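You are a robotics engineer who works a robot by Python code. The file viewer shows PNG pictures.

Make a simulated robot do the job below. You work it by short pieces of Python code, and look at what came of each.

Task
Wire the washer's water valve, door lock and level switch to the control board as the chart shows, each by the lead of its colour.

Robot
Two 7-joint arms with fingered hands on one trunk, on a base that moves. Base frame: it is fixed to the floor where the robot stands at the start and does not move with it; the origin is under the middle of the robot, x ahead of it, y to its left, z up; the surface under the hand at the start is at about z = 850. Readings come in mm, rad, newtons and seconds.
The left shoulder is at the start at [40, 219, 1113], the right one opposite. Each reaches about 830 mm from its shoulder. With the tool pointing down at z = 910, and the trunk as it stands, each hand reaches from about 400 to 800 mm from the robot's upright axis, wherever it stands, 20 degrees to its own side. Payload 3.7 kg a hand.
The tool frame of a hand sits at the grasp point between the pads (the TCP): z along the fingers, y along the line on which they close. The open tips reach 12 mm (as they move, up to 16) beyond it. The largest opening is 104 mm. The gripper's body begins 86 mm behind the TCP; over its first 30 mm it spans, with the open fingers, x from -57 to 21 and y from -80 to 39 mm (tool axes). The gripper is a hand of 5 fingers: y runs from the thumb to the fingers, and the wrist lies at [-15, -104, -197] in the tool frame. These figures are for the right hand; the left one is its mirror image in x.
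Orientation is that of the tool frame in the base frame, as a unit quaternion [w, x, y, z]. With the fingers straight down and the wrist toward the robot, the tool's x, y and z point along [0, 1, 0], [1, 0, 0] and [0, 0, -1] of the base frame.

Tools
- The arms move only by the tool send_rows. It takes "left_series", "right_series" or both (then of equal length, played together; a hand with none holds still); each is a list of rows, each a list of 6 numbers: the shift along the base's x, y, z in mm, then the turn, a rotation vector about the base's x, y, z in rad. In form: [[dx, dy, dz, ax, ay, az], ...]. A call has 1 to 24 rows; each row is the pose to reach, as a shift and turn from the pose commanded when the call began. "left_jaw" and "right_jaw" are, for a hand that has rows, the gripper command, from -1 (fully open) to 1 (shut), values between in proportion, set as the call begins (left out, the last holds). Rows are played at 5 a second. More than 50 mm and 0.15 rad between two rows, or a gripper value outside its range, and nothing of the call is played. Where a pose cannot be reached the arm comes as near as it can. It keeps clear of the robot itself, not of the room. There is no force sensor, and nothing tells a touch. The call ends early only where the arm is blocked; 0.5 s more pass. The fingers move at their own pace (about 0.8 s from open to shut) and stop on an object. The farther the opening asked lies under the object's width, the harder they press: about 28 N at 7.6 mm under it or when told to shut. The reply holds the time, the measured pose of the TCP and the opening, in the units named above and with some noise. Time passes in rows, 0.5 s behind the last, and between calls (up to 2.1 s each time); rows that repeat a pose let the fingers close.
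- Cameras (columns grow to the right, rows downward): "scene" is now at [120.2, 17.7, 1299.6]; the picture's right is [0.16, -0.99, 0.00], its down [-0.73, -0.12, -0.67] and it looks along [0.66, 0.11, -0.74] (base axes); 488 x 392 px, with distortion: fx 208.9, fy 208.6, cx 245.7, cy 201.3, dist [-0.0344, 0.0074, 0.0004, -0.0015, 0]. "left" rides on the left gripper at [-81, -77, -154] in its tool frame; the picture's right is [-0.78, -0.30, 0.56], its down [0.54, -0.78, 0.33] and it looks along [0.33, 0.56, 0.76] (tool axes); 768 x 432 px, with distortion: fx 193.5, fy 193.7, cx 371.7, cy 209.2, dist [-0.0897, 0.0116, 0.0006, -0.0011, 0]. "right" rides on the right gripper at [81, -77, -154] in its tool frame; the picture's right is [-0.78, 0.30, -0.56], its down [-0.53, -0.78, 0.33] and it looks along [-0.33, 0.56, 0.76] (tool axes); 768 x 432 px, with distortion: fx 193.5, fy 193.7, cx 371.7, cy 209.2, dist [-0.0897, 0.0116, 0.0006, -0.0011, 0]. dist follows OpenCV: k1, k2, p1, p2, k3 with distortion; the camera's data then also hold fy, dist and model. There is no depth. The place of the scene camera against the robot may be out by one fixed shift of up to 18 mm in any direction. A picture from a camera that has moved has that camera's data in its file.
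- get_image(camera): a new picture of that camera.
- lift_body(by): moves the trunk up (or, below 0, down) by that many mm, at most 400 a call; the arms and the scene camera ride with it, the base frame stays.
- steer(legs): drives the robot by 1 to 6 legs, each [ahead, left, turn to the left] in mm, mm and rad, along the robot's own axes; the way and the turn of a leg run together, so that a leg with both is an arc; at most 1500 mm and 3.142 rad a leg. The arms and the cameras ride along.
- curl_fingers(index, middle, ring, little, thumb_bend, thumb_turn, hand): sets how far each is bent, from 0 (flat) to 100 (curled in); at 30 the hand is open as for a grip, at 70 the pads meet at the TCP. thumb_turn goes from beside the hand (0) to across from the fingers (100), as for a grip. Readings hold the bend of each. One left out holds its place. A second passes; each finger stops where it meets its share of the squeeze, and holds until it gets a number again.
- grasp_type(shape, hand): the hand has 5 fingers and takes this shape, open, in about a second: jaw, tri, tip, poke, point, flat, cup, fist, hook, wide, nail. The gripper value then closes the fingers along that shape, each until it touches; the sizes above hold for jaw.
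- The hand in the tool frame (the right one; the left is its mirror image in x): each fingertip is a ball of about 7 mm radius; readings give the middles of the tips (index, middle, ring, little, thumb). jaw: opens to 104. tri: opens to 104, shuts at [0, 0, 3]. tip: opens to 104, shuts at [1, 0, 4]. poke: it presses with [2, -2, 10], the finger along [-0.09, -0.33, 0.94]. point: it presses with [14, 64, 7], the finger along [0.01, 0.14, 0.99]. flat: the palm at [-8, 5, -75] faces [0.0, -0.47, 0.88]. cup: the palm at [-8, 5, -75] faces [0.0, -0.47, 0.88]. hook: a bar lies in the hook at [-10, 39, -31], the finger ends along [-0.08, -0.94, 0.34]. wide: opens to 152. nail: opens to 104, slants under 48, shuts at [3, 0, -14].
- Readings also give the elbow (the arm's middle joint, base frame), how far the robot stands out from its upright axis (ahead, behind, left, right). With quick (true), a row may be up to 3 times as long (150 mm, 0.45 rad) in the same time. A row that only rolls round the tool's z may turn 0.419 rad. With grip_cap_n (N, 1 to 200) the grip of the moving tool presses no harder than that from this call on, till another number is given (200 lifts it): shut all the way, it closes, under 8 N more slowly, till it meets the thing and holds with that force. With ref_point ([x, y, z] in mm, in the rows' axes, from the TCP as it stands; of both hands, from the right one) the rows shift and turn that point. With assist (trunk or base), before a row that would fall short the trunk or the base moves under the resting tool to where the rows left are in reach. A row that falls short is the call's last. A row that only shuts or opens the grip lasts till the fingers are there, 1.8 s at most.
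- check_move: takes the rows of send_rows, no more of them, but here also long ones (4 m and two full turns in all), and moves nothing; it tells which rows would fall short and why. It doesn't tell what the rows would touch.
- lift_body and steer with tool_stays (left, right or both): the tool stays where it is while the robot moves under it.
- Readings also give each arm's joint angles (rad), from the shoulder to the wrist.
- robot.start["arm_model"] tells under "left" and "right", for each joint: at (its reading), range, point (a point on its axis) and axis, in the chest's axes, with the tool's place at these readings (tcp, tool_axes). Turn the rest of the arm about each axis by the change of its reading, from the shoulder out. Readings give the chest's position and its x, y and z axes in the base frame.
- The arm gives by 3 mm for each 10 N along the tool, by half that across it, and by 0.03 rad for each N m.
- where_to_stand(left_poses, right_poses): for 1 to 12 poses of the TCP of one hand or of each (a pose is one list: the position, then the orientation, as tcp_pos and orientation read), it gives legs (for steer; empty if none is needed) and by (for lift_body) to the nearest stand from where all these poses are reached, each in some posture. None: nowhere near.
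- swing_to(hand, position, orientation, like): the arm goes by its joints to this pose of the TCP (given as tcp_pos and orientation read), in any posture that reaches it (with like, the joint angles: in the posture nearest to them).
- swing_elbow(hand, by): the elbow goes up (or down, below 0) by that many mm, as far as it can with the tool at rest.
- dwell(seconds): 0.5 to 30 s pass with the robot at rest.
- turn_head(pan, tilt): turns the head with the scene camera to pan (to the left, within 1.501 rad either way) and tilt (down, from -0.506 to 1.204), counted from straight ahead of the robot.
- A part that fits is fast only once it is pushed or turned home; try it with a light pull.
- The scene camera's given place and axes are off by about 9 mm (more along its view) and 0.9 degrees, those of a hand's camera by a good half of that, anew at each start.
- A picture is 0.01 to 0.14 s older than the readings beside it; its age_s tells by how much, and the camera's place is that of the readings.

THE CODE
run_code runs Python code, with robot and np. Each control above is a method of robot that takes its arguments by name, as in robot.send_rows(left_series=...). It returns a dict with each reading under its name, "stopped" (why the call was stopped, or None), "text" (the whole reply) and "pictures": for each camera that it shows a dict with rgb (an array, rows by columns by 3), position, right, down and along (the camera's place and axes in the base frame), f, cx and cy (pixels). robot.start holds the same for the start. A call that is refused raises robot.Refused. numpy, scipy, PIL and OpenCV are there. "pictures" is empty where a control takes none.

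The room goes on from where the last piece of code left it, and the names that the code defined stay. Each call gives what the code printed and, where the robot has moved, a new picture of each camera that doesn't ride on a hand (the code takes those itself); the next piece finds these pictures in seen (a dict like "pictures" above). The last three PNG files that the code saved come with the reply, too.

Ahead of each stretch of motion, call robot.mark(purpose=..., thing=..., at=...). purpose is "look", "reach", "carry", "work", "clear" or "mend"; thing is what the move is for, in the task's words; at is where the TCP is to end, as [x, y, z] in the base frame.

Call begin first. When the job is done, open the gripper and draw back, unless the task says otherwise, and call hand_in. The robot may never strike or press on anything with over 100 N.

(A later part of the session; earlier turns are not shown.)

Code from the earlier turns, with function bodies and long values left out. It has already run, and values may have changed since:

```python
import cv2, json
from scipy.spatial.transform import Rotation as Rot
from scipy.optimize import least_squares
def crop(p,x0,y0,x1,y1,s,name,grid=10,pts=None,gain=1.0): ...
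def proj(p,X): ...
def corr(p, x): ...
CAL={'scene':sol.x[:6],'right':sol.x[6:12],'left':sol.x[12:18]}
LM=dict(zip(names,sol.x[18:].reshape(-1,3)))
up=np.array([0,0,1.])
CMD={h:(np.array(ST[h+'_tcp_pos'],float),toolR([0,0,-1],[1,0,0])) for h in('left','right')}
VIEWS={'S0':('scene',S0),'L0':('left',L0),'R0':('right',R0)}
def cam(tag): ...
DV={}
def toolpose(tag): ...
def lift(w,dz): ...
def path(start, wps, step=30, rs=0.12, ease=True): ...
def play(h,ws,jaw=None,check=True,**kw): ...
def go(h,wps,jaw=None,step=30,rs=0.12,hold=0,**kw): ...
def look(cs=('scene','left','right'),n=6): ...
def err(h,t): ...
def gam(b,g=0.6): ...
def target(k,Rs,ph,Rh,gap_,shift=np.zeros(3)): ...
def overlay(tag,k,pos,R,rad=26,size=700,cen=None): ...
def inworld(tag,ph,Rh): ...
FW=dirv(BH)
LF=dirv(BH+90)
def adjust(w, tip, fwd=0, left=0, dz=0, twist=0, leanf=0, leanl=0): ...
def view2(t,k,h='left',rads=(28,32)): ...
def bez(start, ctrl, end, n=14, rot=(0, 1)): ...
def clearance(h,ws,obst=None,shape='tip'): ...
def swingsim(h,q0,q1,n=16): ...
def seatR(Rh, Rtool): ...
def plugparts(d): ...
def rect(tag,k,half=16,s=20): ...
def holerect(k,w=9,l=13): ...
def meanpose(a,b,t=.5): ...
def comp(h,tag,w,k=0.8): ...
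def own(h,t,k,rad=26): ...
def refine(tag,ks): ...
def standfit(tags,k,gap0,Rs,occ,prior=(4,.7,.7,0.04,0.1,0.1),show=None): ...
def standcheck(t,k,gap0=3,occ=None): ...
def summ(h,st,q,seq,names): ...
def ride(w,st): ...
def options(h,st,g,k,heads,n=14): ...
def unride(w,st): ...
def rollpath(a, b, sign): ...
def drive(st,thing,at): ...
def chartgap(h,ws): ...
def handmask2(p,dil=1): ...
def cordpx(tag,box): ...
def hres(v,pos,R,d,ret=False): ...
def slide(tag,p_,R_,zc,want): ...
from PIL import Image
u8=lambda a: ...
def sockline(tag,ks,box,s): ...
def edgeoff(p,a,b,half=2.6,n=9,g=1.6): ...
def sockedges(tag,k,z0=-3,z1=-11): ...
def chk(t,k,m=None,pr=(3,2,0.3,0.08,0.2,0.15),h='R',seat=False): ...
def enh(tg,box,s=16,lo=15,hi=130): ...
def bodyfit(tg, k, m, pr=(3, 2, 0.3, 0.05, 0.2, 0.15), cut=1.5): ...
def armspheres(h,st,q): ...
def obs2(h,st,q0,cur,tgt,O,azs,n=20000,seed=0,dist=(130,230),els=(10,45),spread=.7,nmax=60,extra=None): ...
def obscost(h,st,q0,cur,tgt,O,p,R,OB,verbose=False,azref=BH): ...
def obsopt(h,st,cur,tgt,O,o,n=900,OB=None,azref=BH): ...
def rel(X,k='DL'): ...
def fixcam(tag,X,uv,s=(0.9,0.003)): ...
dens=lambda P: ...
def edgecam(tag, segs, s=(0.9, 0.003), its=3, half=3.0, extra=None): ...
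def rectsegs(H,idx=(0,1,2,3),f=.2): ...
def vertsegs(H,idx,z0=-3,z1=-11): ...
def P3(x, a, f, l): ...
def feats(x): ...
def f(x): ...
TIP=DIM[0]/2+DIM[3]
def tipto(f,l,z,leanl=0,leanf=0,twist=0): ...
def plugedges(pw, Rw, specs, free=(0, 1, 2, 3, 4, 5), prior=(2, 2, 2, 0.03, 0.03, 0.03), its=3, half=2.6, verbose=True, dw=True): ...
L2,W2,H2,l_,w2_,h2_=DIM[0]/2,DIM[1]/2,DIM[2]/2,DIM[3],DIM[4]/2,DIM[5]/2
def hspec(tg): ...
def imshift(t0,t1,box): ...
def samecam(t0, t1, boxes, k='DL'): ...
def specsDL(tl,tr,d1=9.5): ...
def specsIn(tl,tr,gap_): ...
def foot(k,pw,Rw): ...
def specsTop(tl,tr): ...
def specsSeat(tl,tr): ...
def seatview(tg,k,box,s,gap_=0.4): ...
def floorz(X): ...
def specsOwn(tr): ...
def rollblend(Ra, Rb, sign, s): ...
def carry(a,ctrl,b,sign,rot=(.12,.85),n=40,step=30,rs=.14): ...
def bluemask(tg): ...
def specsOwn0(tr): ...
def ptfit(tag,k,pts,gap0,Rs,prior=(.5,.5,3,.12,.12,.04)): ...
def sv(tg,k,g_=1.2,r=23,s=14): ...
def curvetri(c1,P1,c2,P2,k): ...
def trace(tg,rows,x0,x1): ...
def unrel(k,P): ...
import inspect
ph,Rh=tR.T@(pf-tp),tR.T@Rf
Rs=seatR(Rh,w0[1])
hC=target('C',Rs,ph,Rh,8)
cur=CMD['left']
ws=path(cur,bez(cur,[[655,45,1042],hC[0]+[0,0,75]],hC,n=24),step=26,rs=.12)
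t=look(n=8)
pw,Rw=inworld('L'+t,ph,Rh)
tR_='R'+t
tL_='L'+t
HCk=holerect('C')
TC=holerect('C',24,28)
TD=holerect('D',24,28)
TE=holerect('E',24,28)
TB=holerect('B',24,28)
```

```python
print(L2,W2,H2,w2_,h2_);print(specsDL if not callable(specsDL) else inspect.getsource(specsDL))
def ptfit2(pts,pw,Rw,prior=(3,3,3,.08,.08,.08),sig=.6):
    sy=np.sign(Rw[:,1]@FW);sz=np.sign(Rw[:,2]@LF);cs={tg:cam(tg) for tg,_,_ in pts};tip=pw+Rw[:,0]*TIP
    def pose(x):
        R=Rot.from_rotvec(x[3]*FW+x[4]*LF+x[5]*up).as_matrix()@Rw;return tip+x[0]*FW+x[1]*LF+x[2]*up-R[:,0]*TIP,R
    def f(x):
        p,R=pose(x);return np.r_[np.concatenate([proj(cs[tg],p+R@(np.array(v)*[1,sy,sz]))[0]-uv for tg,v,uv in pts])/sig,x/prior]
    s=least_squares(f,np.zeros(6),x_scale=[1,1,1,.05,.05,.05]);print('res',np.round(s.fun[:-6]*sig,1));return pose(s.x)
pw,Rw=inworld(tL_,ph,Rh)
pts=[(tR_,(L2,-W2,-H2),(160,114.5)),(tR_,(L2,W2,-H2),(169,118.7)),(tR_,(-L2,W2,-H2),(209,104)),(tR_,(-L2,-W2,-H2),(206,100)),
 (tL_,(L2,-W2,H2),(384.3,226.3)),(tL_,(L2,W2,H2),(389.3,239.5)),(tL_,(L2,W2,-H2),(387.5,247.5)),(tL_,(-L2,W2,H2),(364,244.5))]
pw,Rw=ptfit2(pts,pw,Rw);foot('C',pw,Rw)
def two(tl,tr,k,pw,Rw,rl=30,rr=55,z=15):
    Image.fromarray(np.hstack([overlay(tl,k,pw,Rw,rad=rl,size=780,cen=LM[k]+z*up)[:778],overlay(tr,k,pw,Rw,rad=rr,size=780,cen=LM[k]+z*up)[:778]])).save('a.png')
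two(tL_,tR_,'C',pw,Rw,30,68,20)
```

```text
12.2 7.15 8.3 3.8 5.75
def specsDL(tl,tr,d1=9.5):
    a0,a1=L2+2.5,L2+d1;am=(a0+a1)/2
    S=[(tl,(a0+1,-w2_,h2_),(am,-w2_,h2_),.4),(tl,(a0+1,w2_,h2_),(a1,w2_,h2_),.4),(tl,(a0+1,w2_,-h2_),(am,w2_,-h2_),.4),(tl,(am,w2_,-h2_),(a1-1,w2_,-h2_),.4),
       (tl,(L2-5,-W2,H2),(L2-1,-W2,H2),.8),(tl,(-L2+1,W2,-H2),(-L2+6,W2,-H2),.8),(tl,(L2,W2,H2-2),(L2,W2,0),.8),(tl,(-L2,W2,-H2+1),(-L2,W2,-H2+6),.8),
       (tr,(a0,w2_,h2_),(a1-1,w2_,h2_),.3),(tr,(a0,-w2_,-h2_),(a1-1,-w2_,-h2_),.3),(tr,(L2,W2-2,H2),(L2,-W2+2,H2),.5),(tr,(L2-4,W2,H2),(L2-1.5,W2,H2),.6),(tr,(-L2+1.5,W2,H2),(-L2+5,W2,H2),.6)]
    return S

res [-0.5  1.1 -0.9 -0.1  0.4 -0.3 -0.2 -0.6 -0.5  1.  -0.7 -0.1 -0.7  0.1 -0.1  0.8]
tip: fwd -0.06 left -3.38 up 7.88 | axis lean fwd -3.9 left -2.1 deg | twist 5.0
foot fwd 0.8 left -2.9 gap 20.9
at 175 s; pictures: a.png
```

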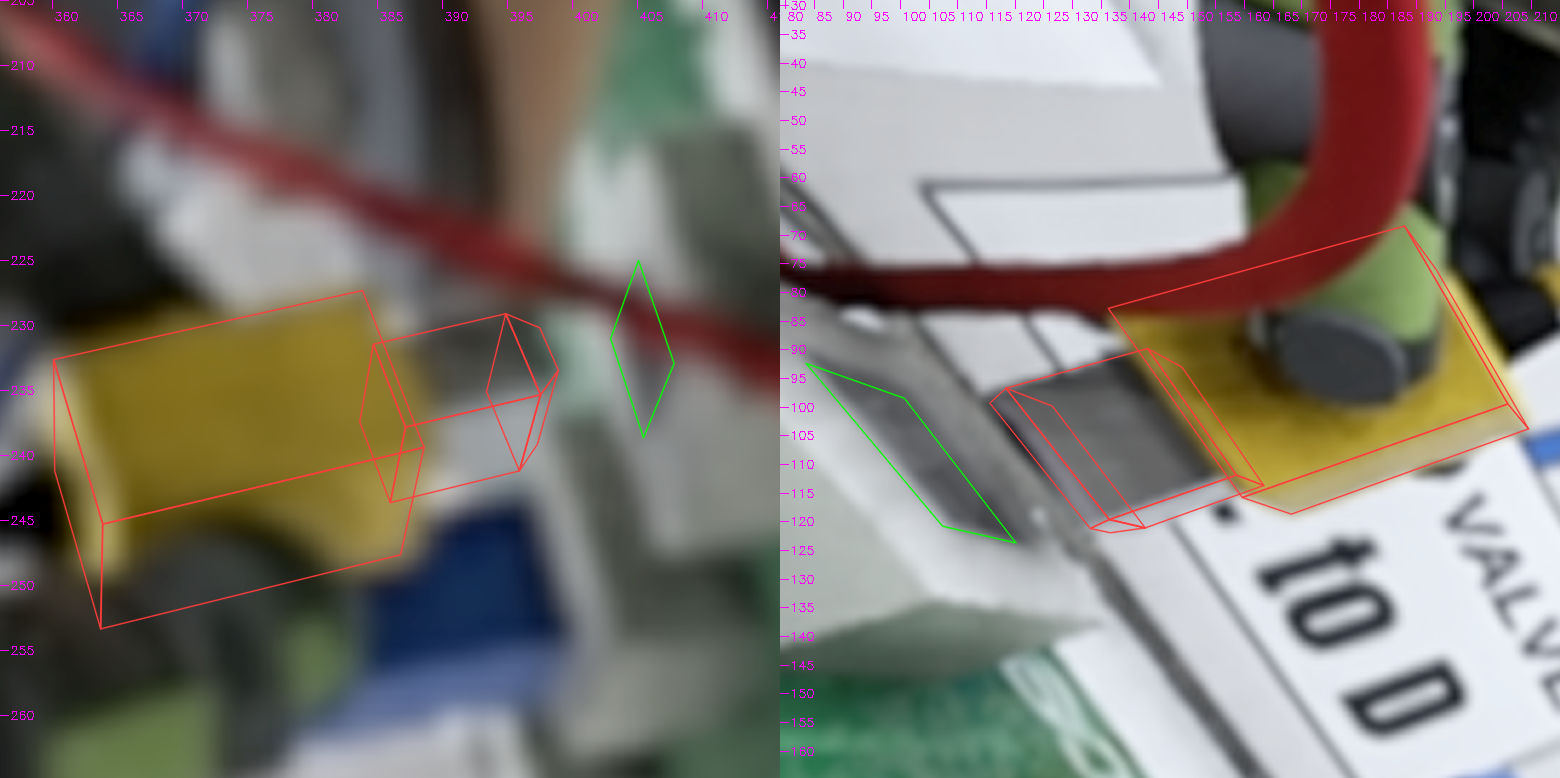

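```python
def specsC(tl,tr,d1=9.5):
    a0,a1=L2+2.5,L2+d1;am=(a0+a1)/2
    return [(tl,(a0+1,w2_,h2_),(a1,w2_,h2_),.4),(tl,(a0+1,w2_,-h2_),(a1-1,w2_,-h2_),.4),
      (tl,(-L2+5,-W2,H2),(0,-W2,H2),.6),(tl,(L2-7,-W2,H2),(L2-1,-W2,H2),.6),(tl,(L2-5,W2,-H2),(L2-1,W2,-H2),.6),(tl,(L2,W2,H2-2),(L2,W2,-3),.8),(tl,(L2,-W2+2,H2),(L2,W2-2,H2),.6),(tl,(-L2,-W2+3,H2),(-L2,W2-1,H2),.6),(tl,(L2-5,W2,H2),(L2-1,W2,H2),.8),
      (tr,(a0+1,-w2_,h2_),(a1,-w2_,h2_),.4),(tr,(a0,-w2_,-h2_),(a1-1,-w2_,-h2_),.4),(tr,(L2,-W2,H2-5),(L2,-W2,-H2+3),.5),(tr,(L2-3,W2,-H2),(2,W2,-H2),.5),(tr,(-L2+1.5,W2,-H2),(-L2+5,W2,-H2),.5),(tr,(L2-2,-W2,-H2),(2,-W2,-H2),.6),(tr,(-2,-W2,-H2),(-L2+2,-W2,-H2),.6),(tr,(-L2,W2,-H2+1),(-L2,W2,0),.8)]
pw2,Rw2=plugedges(pw,Rw,specsC(tL_,tR_),prior=(2,2,2,.06,.06,.06),half=2.0);foot('C',pw2,Rw2)
two(tL_,tR_,'C',pw2,Rw2,30,68,20)
```

```text
res px [ 0.5 -0.8  0.7  0.8  0.1  0.6  1.2 -0.1 -0.6 -0.2 -0.3  0.4 -0.8 -0.1 -0.9  0.4 -0.3] 
str [0.21 0.3  0.1  0.2  0.15 0.1  0.07 0.16 0.06 0.42 0.31 0.11 0.35 0.37 0.08 0.09 0.2 ] 
sd [0.45 0.27 0.19] [0.7 1.3 1. ] blade + [0.27 0.18]
tip: fwd 0.39 left -2.97 up 7.48 | axis lean fwd -3.3 left -0.8 deg | twist 6.4
foot fwd 1.1 left -2.8 gap 20.6
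at 175 s; pictures: a.png
```

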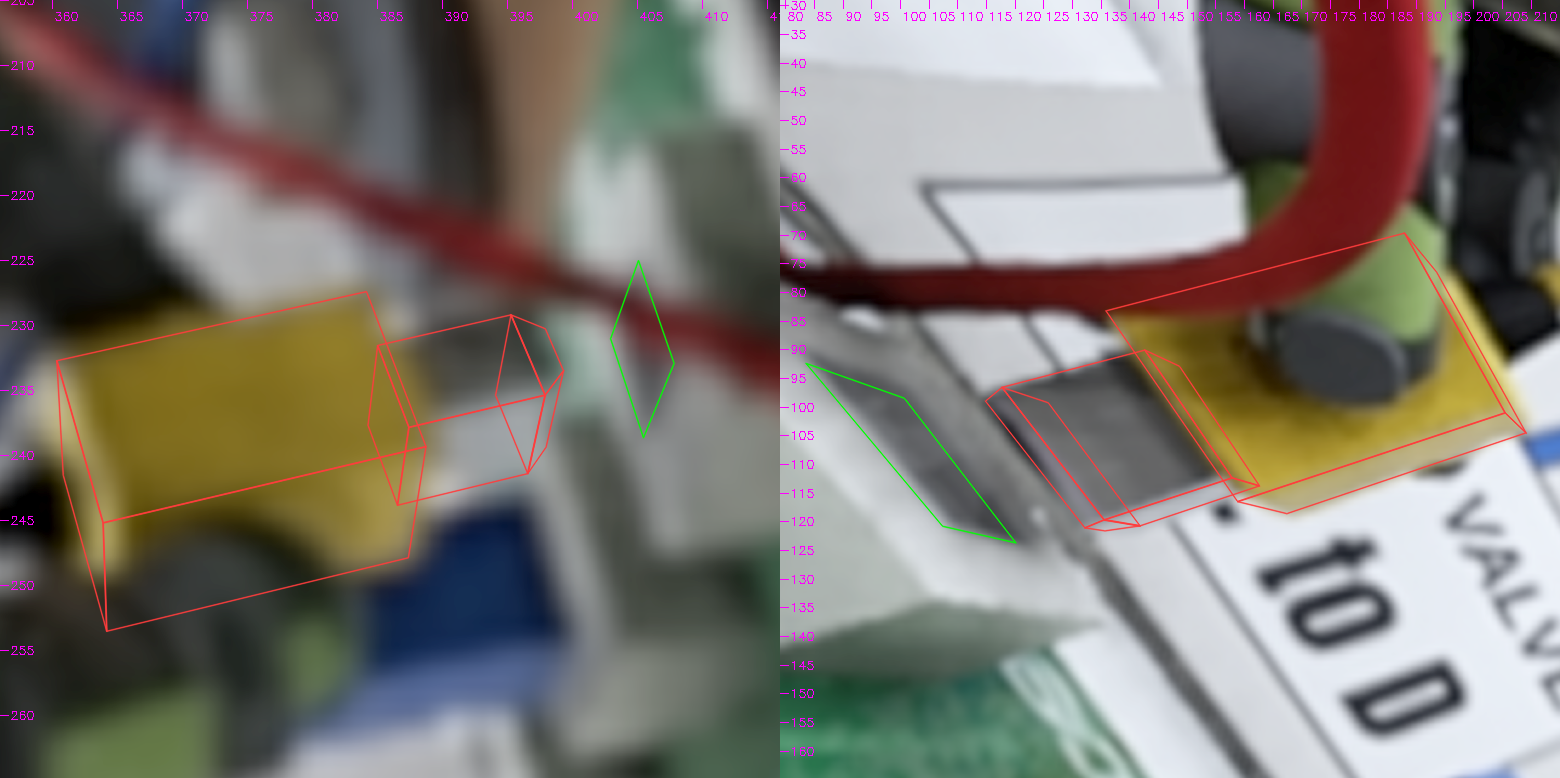

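```python
tp,tR=toolpose(tL_);ph,Rh=tR.T@(pw2-tp),tR.T@Rw2;print(ph,np.round(Rh,3))
tip=pw2+Rw2[:,0]*TIP-(tp-CMD['left'][0])
w=adjust(CMD['left'],tip,fwd=-0.3,left=3.0,dz=-5.0,twist=-5.2,leanf=3.5,leanl=0.8)
print(w[0],clearance('left',[w]),chartgap('left',[w]))
robot.mark(purpose='carry',thing='yellow lead, first plug to socket C',at=w[0].tolist())
go('left',[w],step=3,rs=.05)
t=look(('left','right'),8);err('left',t);err('right',t)
tL0,tR0=tL_,tR_;tL_,tR_='L'+t,'R'+t
DV[tR_]=DV[tR0].copy()
segsR=rectsegs(HCk,(1,2))+rectsegs(TC,(1,2))+vertsegs(TC,(1,2,3))+vertsegs(TD,(2,3))+vertsegs(TE,(2,))+rectsegs(TE,(2,))+rectsegs(TD,(2,))
samecam(tR0,tR_,[(30,110,110,160),(100,180,190,245),(170,240,250,300),(100,125,140,160)],'C')
print(proj(cam(tR_),HCk)-proj(cam(tR0),HCk))
refine(tL_,['B'])
pw,Rw=inworld(tL_,ph,Rh);foot('C',pw,Rw)
two(tL_,tR_,'C',pw,Rw,30,68,16)
Image.fromarray(sockline(tL_,['B','C','D'],(370,175,450,280),10)).save('b.png')
```

```text
[-3.14 -0.11  6.32] [[-0.79  0.02 -0.61]
 [-0.04  0.99  0.09]
 [ 0.61  0.09 -0.79]]
[684.89  -8.06 937.56] [(25, 5)] [72]
t 176.5 stopped None base [209.7, -16.3, 0.146] chest [214.8, -20.0, 1213.6]
left [684.7, -10.2, 937.5] [0.298, 0.686, -0.579, 0.326] w 11.9 q [1.049, 0.096, -0.909, 0.864, 1.88, -1.773, -2.733] tips [-0.8, 13.0, 4.0] [-1.0, -13.5, 3.1]
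actual-cmd [ 0.56 -0.19 -1.8 ] rot(mrad) [ 2.45 -0.11  2.86]
actual-cmd [ 1.48 -2.25  1.13] rot(mrad) [ 0.42 -1.62  2.76]
[[-0.74 -0.47]
 [-0.55 -0.33]
 [-0.65 -0.34]
 [-0.96 -0.54]]
L84 B shift 2.53 [1.26 0.56]
dv [-0.72 -0.33  0.14] [ 0.6  -1.38 -0.15] res px [-0.1  -0.04]
tip: fwd -1.03 left 1.75 up 3.27 | axis lean fwd 0.3 left 0.1 deg | twist 1.1
foot fwd -1.1 left 1.7 gap 16.4
at 177 s; pictures: scene, a.png, b.png
```

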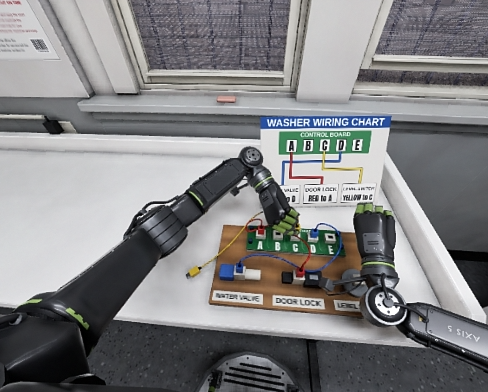

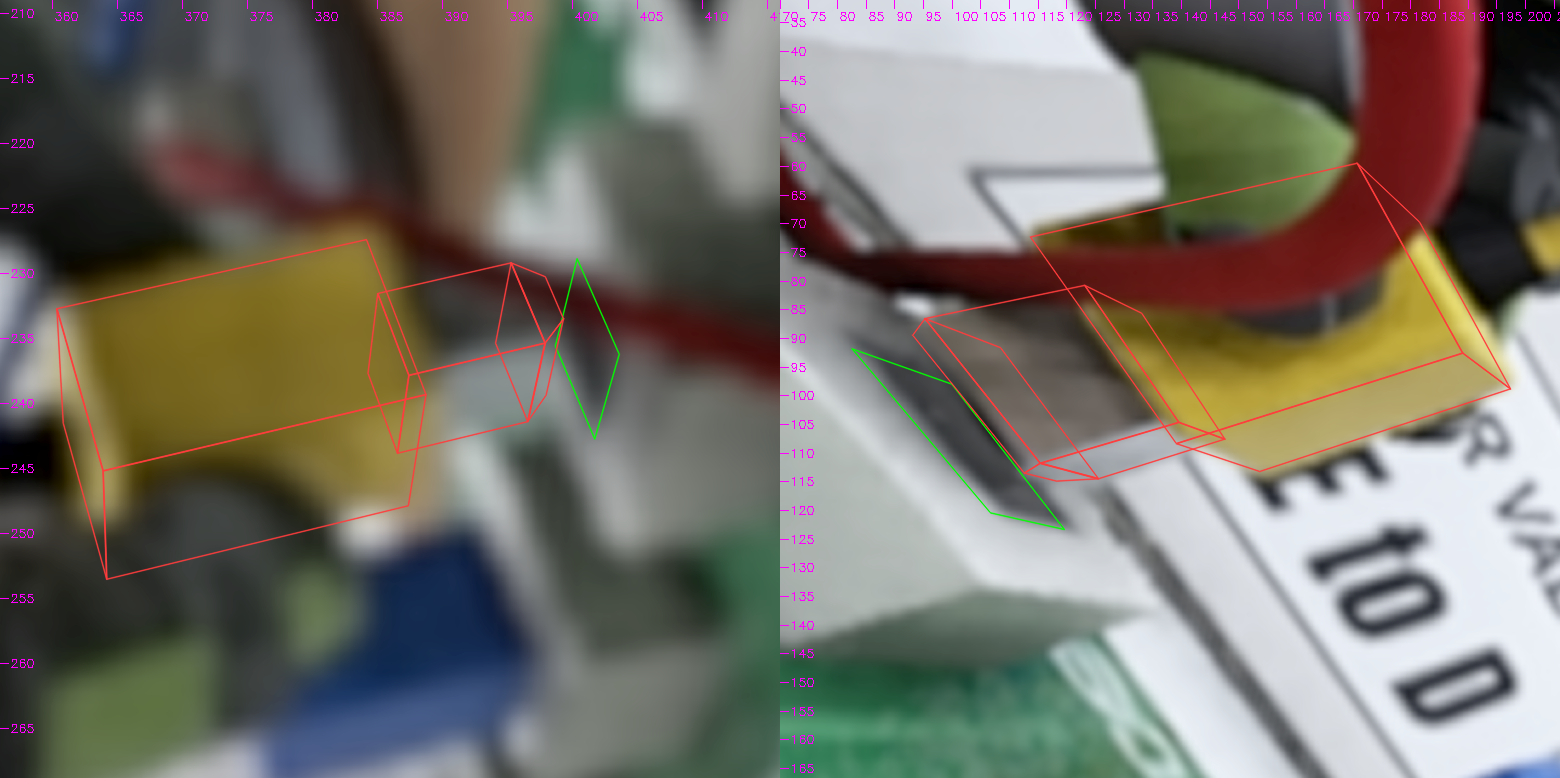

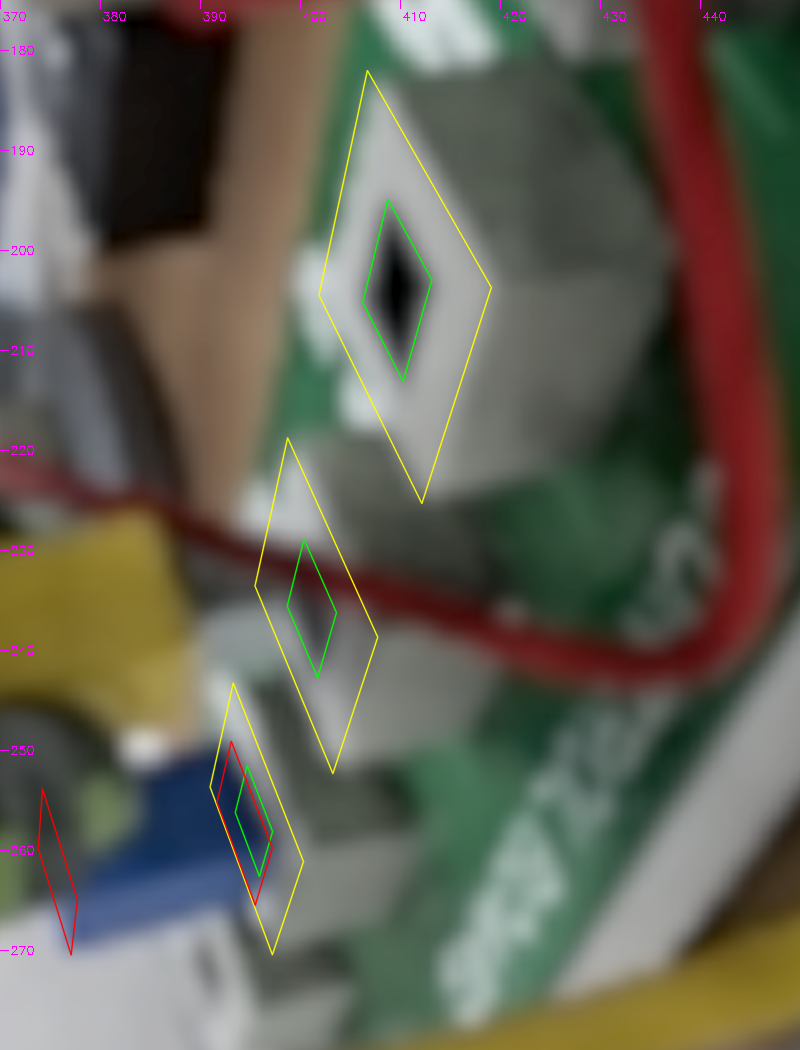

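```python
def specsC2(tl,tr,d1=9.5):
    a0,a1=L2+2.5,L2+d1
    return [(tl,(a0+1,w2_,h2_),(a1,w2_,h2_),.4),(tl,(-L2+5,-W2,H2),(0,-W2,H2),.8),(tl,(L2-5,W2,-H2),(L2-1,W2,-H2),1.0),(tl,(L2,-W2+2,H2),(L2,W2-2,H2),.6),(tl,(-L2,-W2+3,H2),(-L2,W2-1,H2),.6),
      (tr,(a0,w2_,-h2_),(a1-1,w2_,-h2_),.6),(tr,(a0,-w2_,-h2_),(a1-1,-w2_,-h2_),.3),(tr,(L2,-W2,H2-8),(L2,-W2,-H2+3),.5),(tr,(L2-1,W2,-H2),(2,W2,-H2),.6),(tr,(-L2+1.5,W2,-H2),(-L2+5,W2,-H2),.6),(tr,(L2-2,-W2,-H2),(2,-W2,-H2),.5),(tr,(-2,-W2,-H2),(-L2+2,-W2,-H2),.5),(tr,(-L2,W2,-H2+1),(-L2,W2,0),.8),(tr,(L2-1,-W2,H2),(L2-7,-W2,H2),.5)]
pw2,Rw2=plugedges(pw,Rw,specsC2(tL_,tR_),prior=(1,1,1,.02,.02,.03),half=2.0);foot('C',pw2,Rw2)
for s_ in ([(30,110,110,160)],[(100,180,190,245)],[(170,240,250,300)],[(100,125,140,160)]):print(imshift(tR0,tR_,s_[0]))
for sg in segsR[:7]+rectsegs(HCk,(3,)):
    print(round(edgeoff(cam(tR0),*sg)[0],2),round(edgeoff(cam(tR_),*sg)[0],2),np.round(edgeoff(cam(tR_),*sg)[1],2))
Image.fromarray(np.hstack([overlay(tR_,None,None,Rw,rad=34,size=780,cen=LM['C']+5*up)[:778],overlay(tR_,'C',pw2,Rw2,rad=34,size=780,cen=LM['C']+5*up)[:778]])).save('a.png')
```

```text
res px [ 0.   0.3 -0.3  0.9  0.6  0.6 -0.2  0.2 -1.   0.5 -1.3  0.5 -0.7  1.3] 
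str [0.17 0.09 0.27 0.1  0.17 0.16 0.26 0.13 0.27 0.11 0.05 0.04 0.18 0.51] 
sd [0.47 0.3  0.21] [0.6 0.9 0.8] blade + [ 0.21 -0.08]
tip: fwd -1.67 left 1.50 up 3.35 | axis lean fwd 0.3 left -0.3 deg | twist -0.4
foot fwd -1.7 left 1.6 gap 16.5
(array([-1.02, -0.19]), 0.995)
(array([-0.35, -0.12]), 0.999)
(array([-0.17, -0.04]), 0.999)
(array([-0.33, -0.39]), 0.991)
-0.3 -0.08 [ 0.22 -0.98]
0.75 -0.12 [ 0.77 -0.64]
0.23 0.24 [ 0.14 -0.99]
-0.95 0.36 [ 0.73 -0.68]
0.63 0.55 [-0.33 -0.94]
0.49 0.47 [-0.27 -0.96]
-0.79 -1.11 [ 0.04 -1.  ]
-0.31 -0.25 [-0.33  0.94]
at 177 s; pictures: a.png
```

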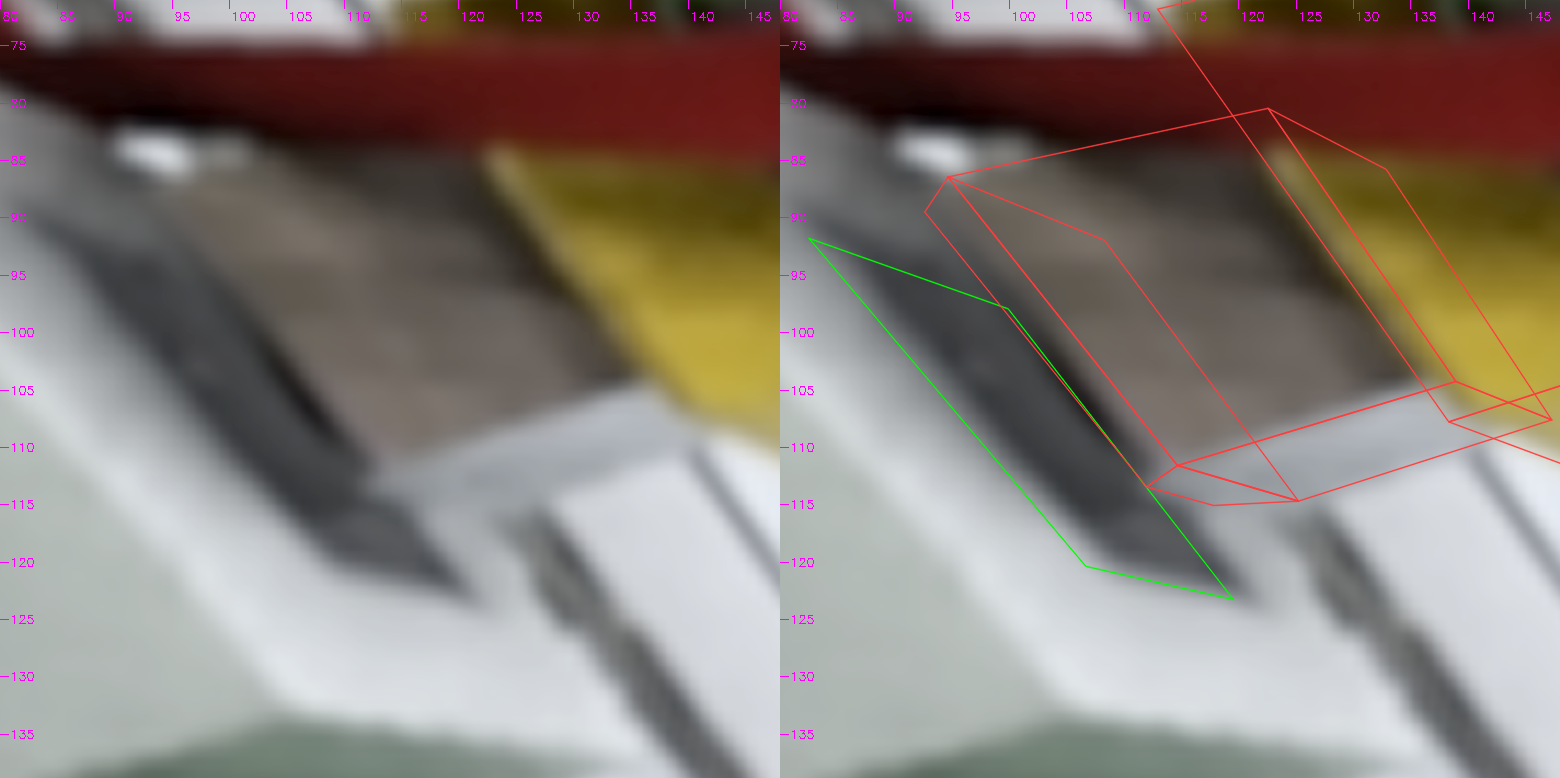

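```python
tp,tR=toolpose(tL_);ph,Rh=tR.T@(pw2-tp),tR.T@Rw2;print(ph)
tip=pw2+Rw2[:,0]*TIP-(tp-CMD['left'][0])
w=adjust(CMD['left'],tip,fwd=1.6,left=-1.4,dz=-1.4)
play('left',[w])
def shot(k='C',reg=['B'],boxes=[(100,180,190,245),(170,240,250,300),(100,128,140,160),(20,90,80,150)],spec=None,z=14):
    global t,tL_,tR_,pw,Rw
    t=look(('left','right'),8);err('left',t)
    tR0=tR_;tL_,tR_='L'+t,'R'+t
    samecam(tR0,tR_,boxes,k);refine(tL_,reg)
    pw,Rw=inworld(tL_,ph,Rh);foot(k,pw,Rw)
    if spec:pw,Rw=plugedges(pw,Rw,spec(tL_,tR_),prior=(1,1,1,.02,.02,.03),half=2.0);foot(k,pw,Rw)
    two(tL_,tR_,k,pw,Rw,30,62,z)
    Image.fromarray(np.hstack([overlay(tR_,None,None,Rw,rad=40,size=780,cen=LM[k]+5*up)[:778],overlay(tR_,k,pw,Rw,rad=40,size=780,cen=LM[k]+5*up)[:778]])).save('b.png')
shot(spec=specsC2)
```

```text
[-3.03  0.52  6.37]
t 177.0 stopped None base [209.7, -16.3, 0.146] chest [214.9, -20.1, 1213.6]
left [687.5, -10.5, 936.0] [0.298, 0.686, -0.579, 0.326] w 11.9 q [1.052, 0.089, -0.911, 0.846, 1.876, -1.775, -2.74] tips [-0.8, 13.0, 4.0] [-1.0, -13.5, 3.1]
actual-cmd [-0.89  0.51 -0.11] rot(mrad) [ 1.69 -1.01  2.8 ]
L85 B shift 0.77 [-0.32 -0.79]
dv [ 0.18  0.46 -0.03] [-0.85  0.35  0.18] res px [0.02 0.06]
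tip: fwd -0.02 left 0.60 up 2.72 | axis lean fwd 0.4 left -0.3 deg | twist -0.3
foot fwd -0.1 left 0.7 gap 15.8
res px [ 0.1  0.6 -1.7  0.9  0.8  0.5 -0.1  0.2 -0.4  1.2 -0.9  0.2 -1.   1.4] 
str [0.16 0.09 0.23 0.07 0.15 0.2  0.23 0.1  0.09 0.25 0.05 0.03 0.16 0.54] 
sd [0.47 0.3  0.21] [0.6 0.9 0.8] blade + [0.09 0.1 ]
tip: fwd -0.37 left 0.31 up 2.49 | axis lean fwd 0.0 left 0.5 deg | twist -1.4
foot fwd -0.4 left 0.2 gap 15.6
at 177 s; pictures: scene, a.png, b.png
```

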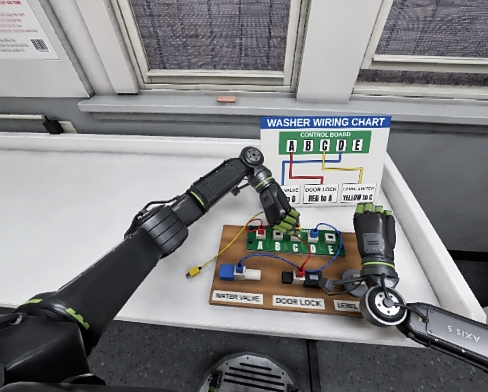

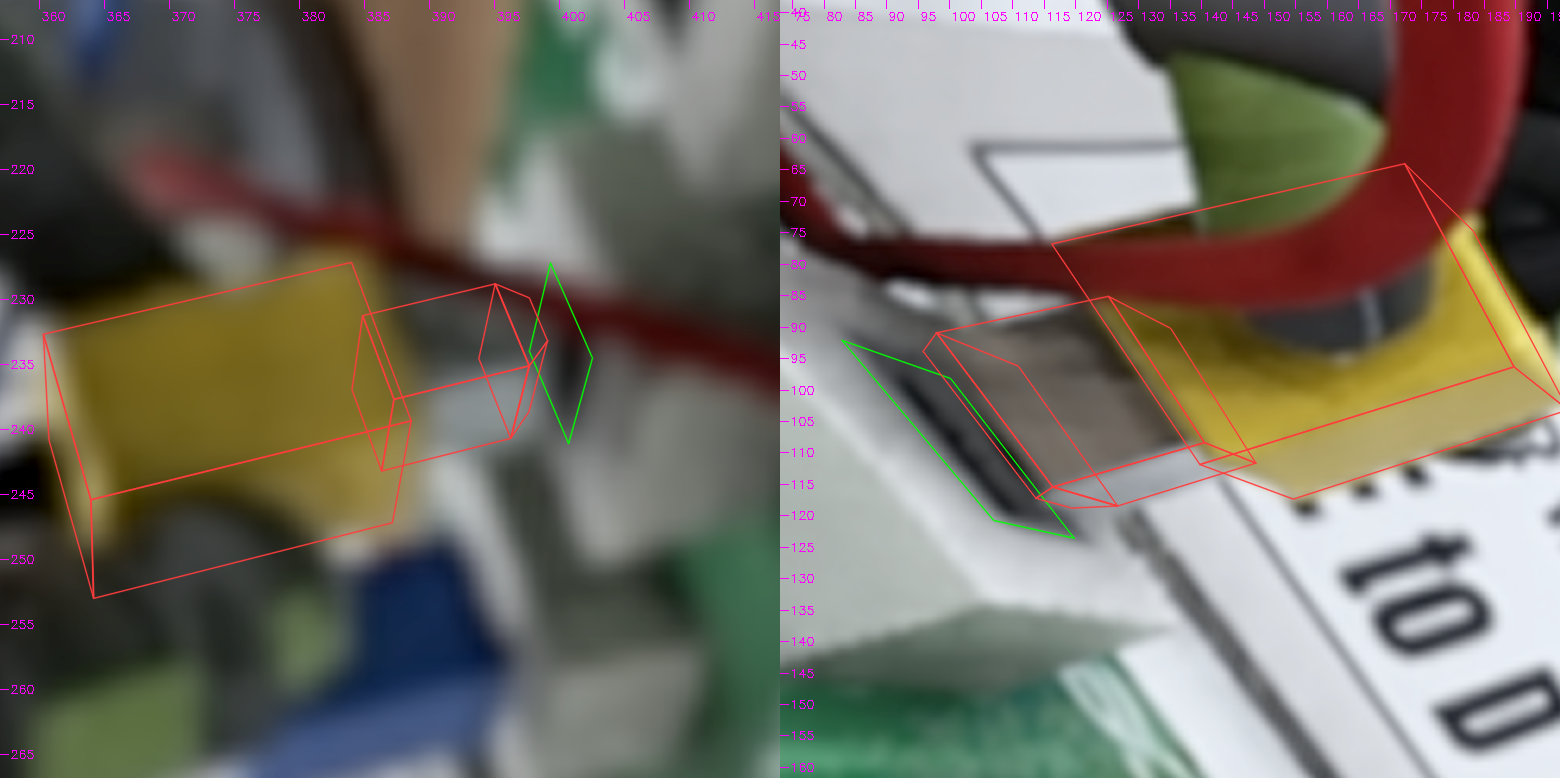

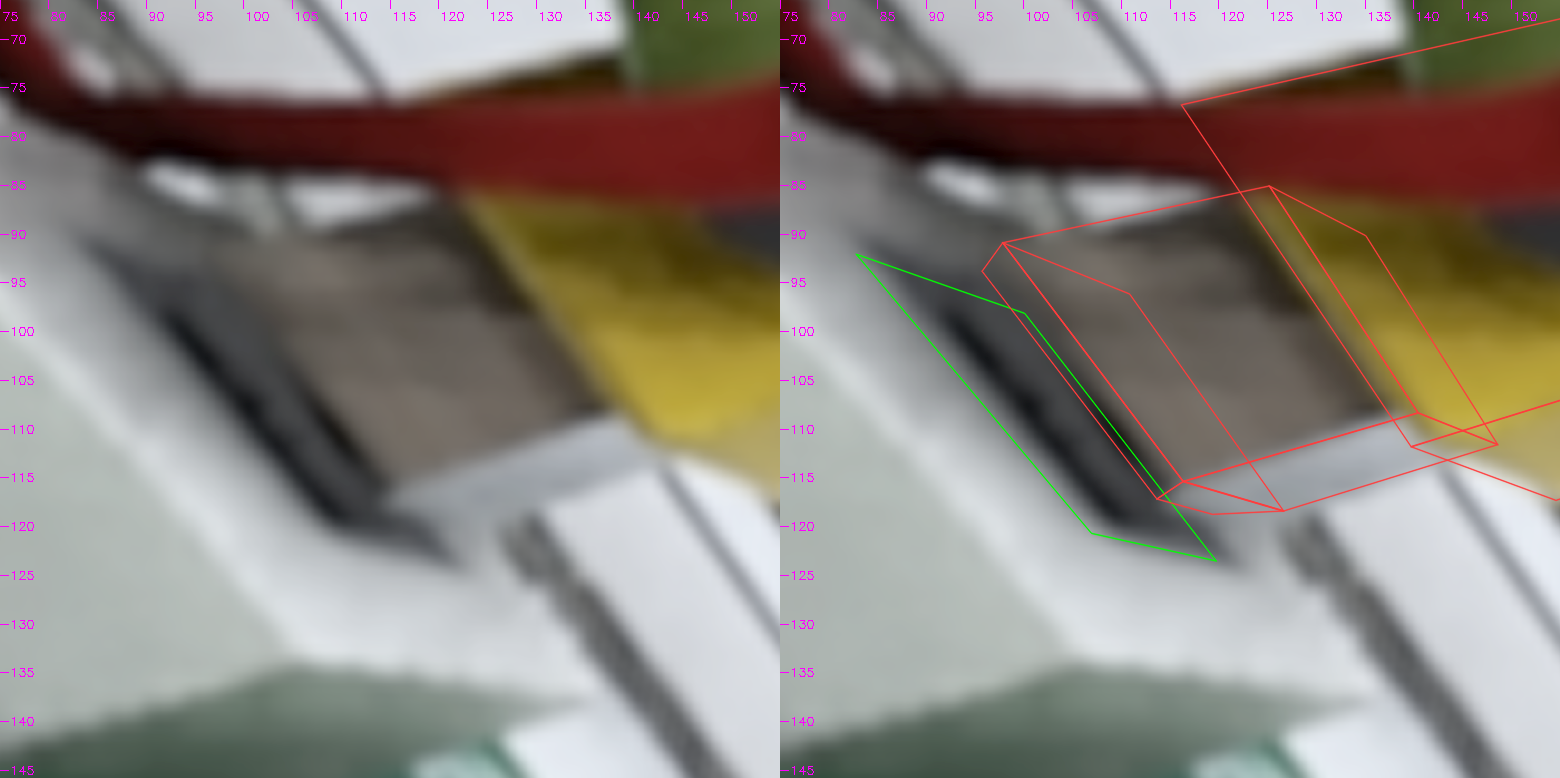

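```python
tp,tR=toolpose(tL_);ph,Rh=tR.T@(pw-tp),tR.T@Rw
w0=(CMD['left'][0]+0.3*FW-0.2*LF,CMD['left'][1])
robot.mark(purpose='work',thing='yellow lead, first plug into socket C',at=lift(w0,-8).__getitem__(0).tolist())
play('left',[lift(w0,-2),lift(w0,-5),lift(w0,-8)])
shot(z=10)
```

```text
t 178.1 stopped None base [209.7, -16.3, 0.146] chest [212.9, -19.7, 1214.2]
left [687.6, -9.8, 931.5] [0.298, 0.686, -0.578, 0.327] w 11.9 q [1.051, 0.079, -0.913, 0.819, 1.869, -1.775, -2.766] tips [-0.8, 13.0, 4.0] [-1.5, -12.8, 2.2]
actual-cmd [ 1.28 -0.26  1.21] rot(mrad) [-2.13 -0.46  0.76]
L86 B shift 1.53 [0.69 1.3 ]
dv [-0.4  -0.76  0.04] [ 1.4  -0.74 -0.24] res px [-0.05 -0.1 ]
tip: fwd 0.28 left -0.30 up -3.78 | axis lean fwd -0.1 left 0.3 deg | twist -1.6
foot fwd 0.3 left -0.4 gap 9.3
at 178 s; pictures: scene, a.png, b.png
```

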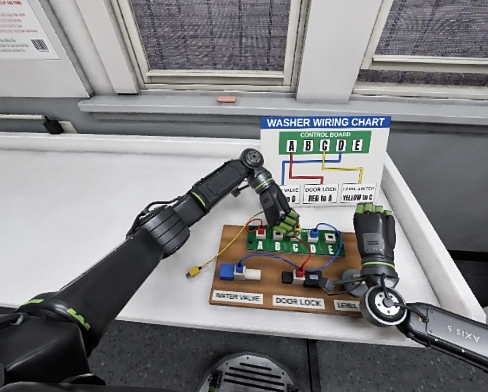

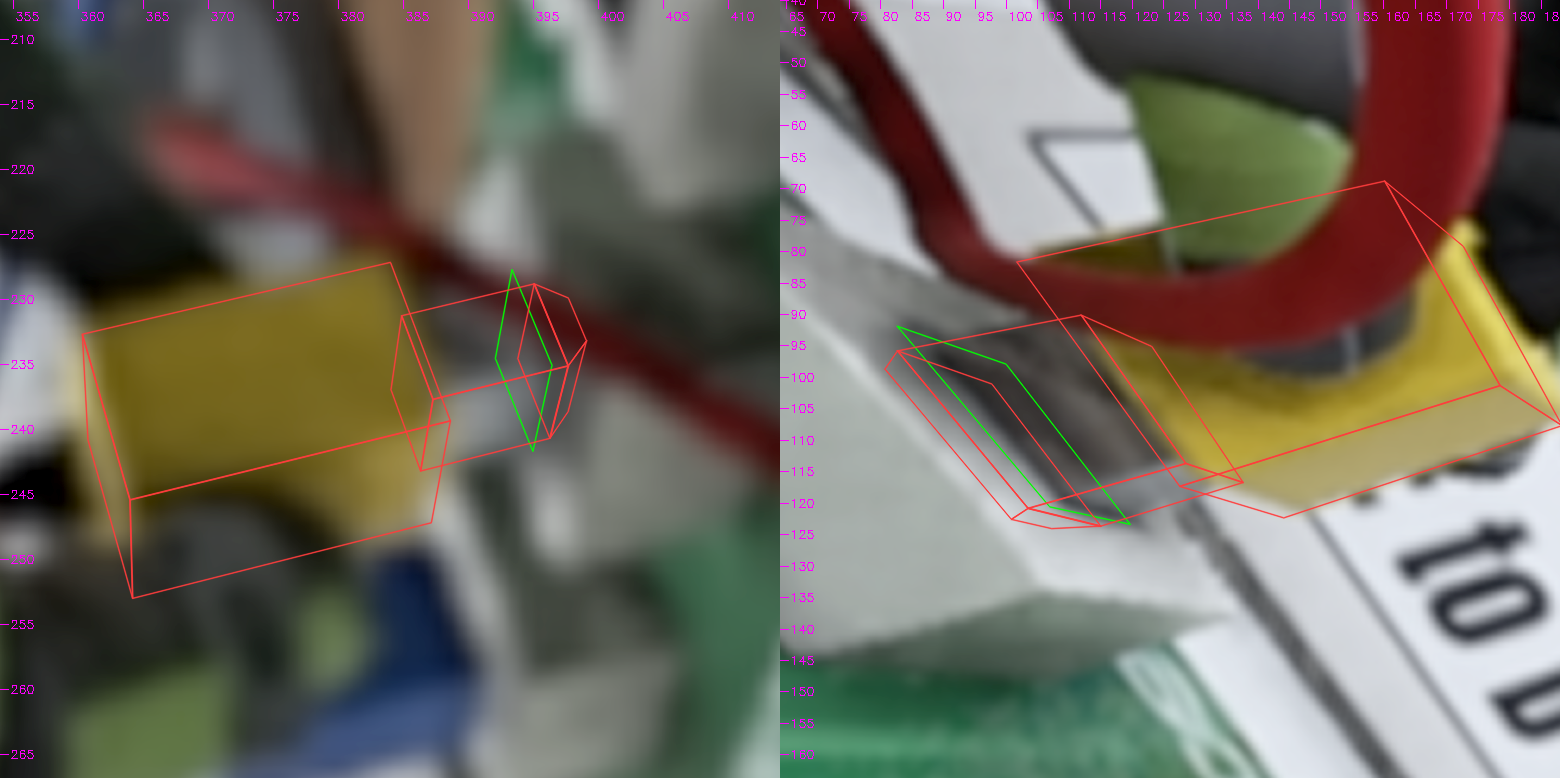

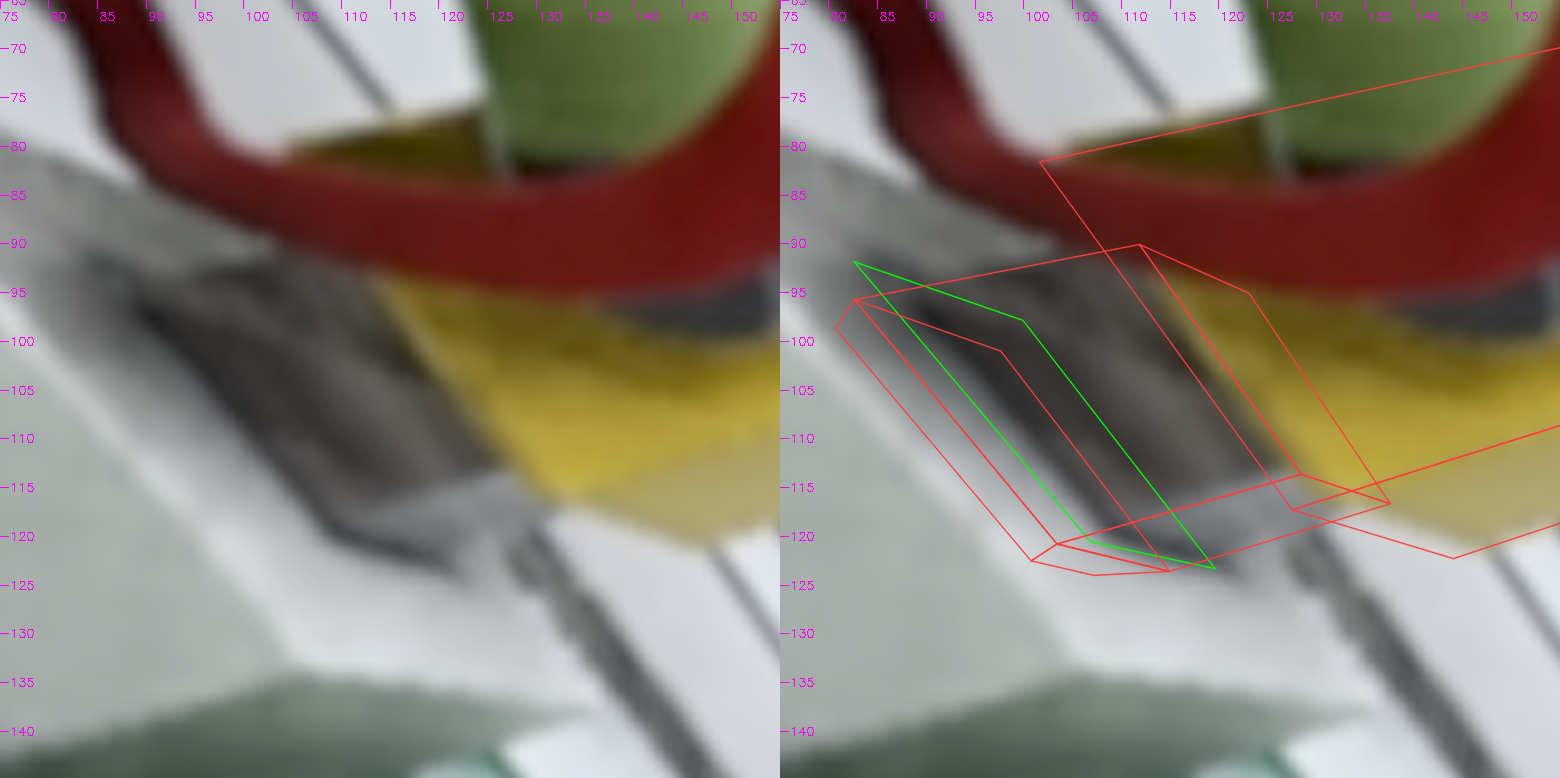

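```python
Image.fromarray(gam(crop(cam(tR_),20,0,240,160,6,None),0.7)).save('a.png')
Image.fromarray(gam(crop(cam(tL_),340,190,460,280,11,None),0.7)).save('b.png')
```

```text
at 178 s; pictures: a.png, b.png
```

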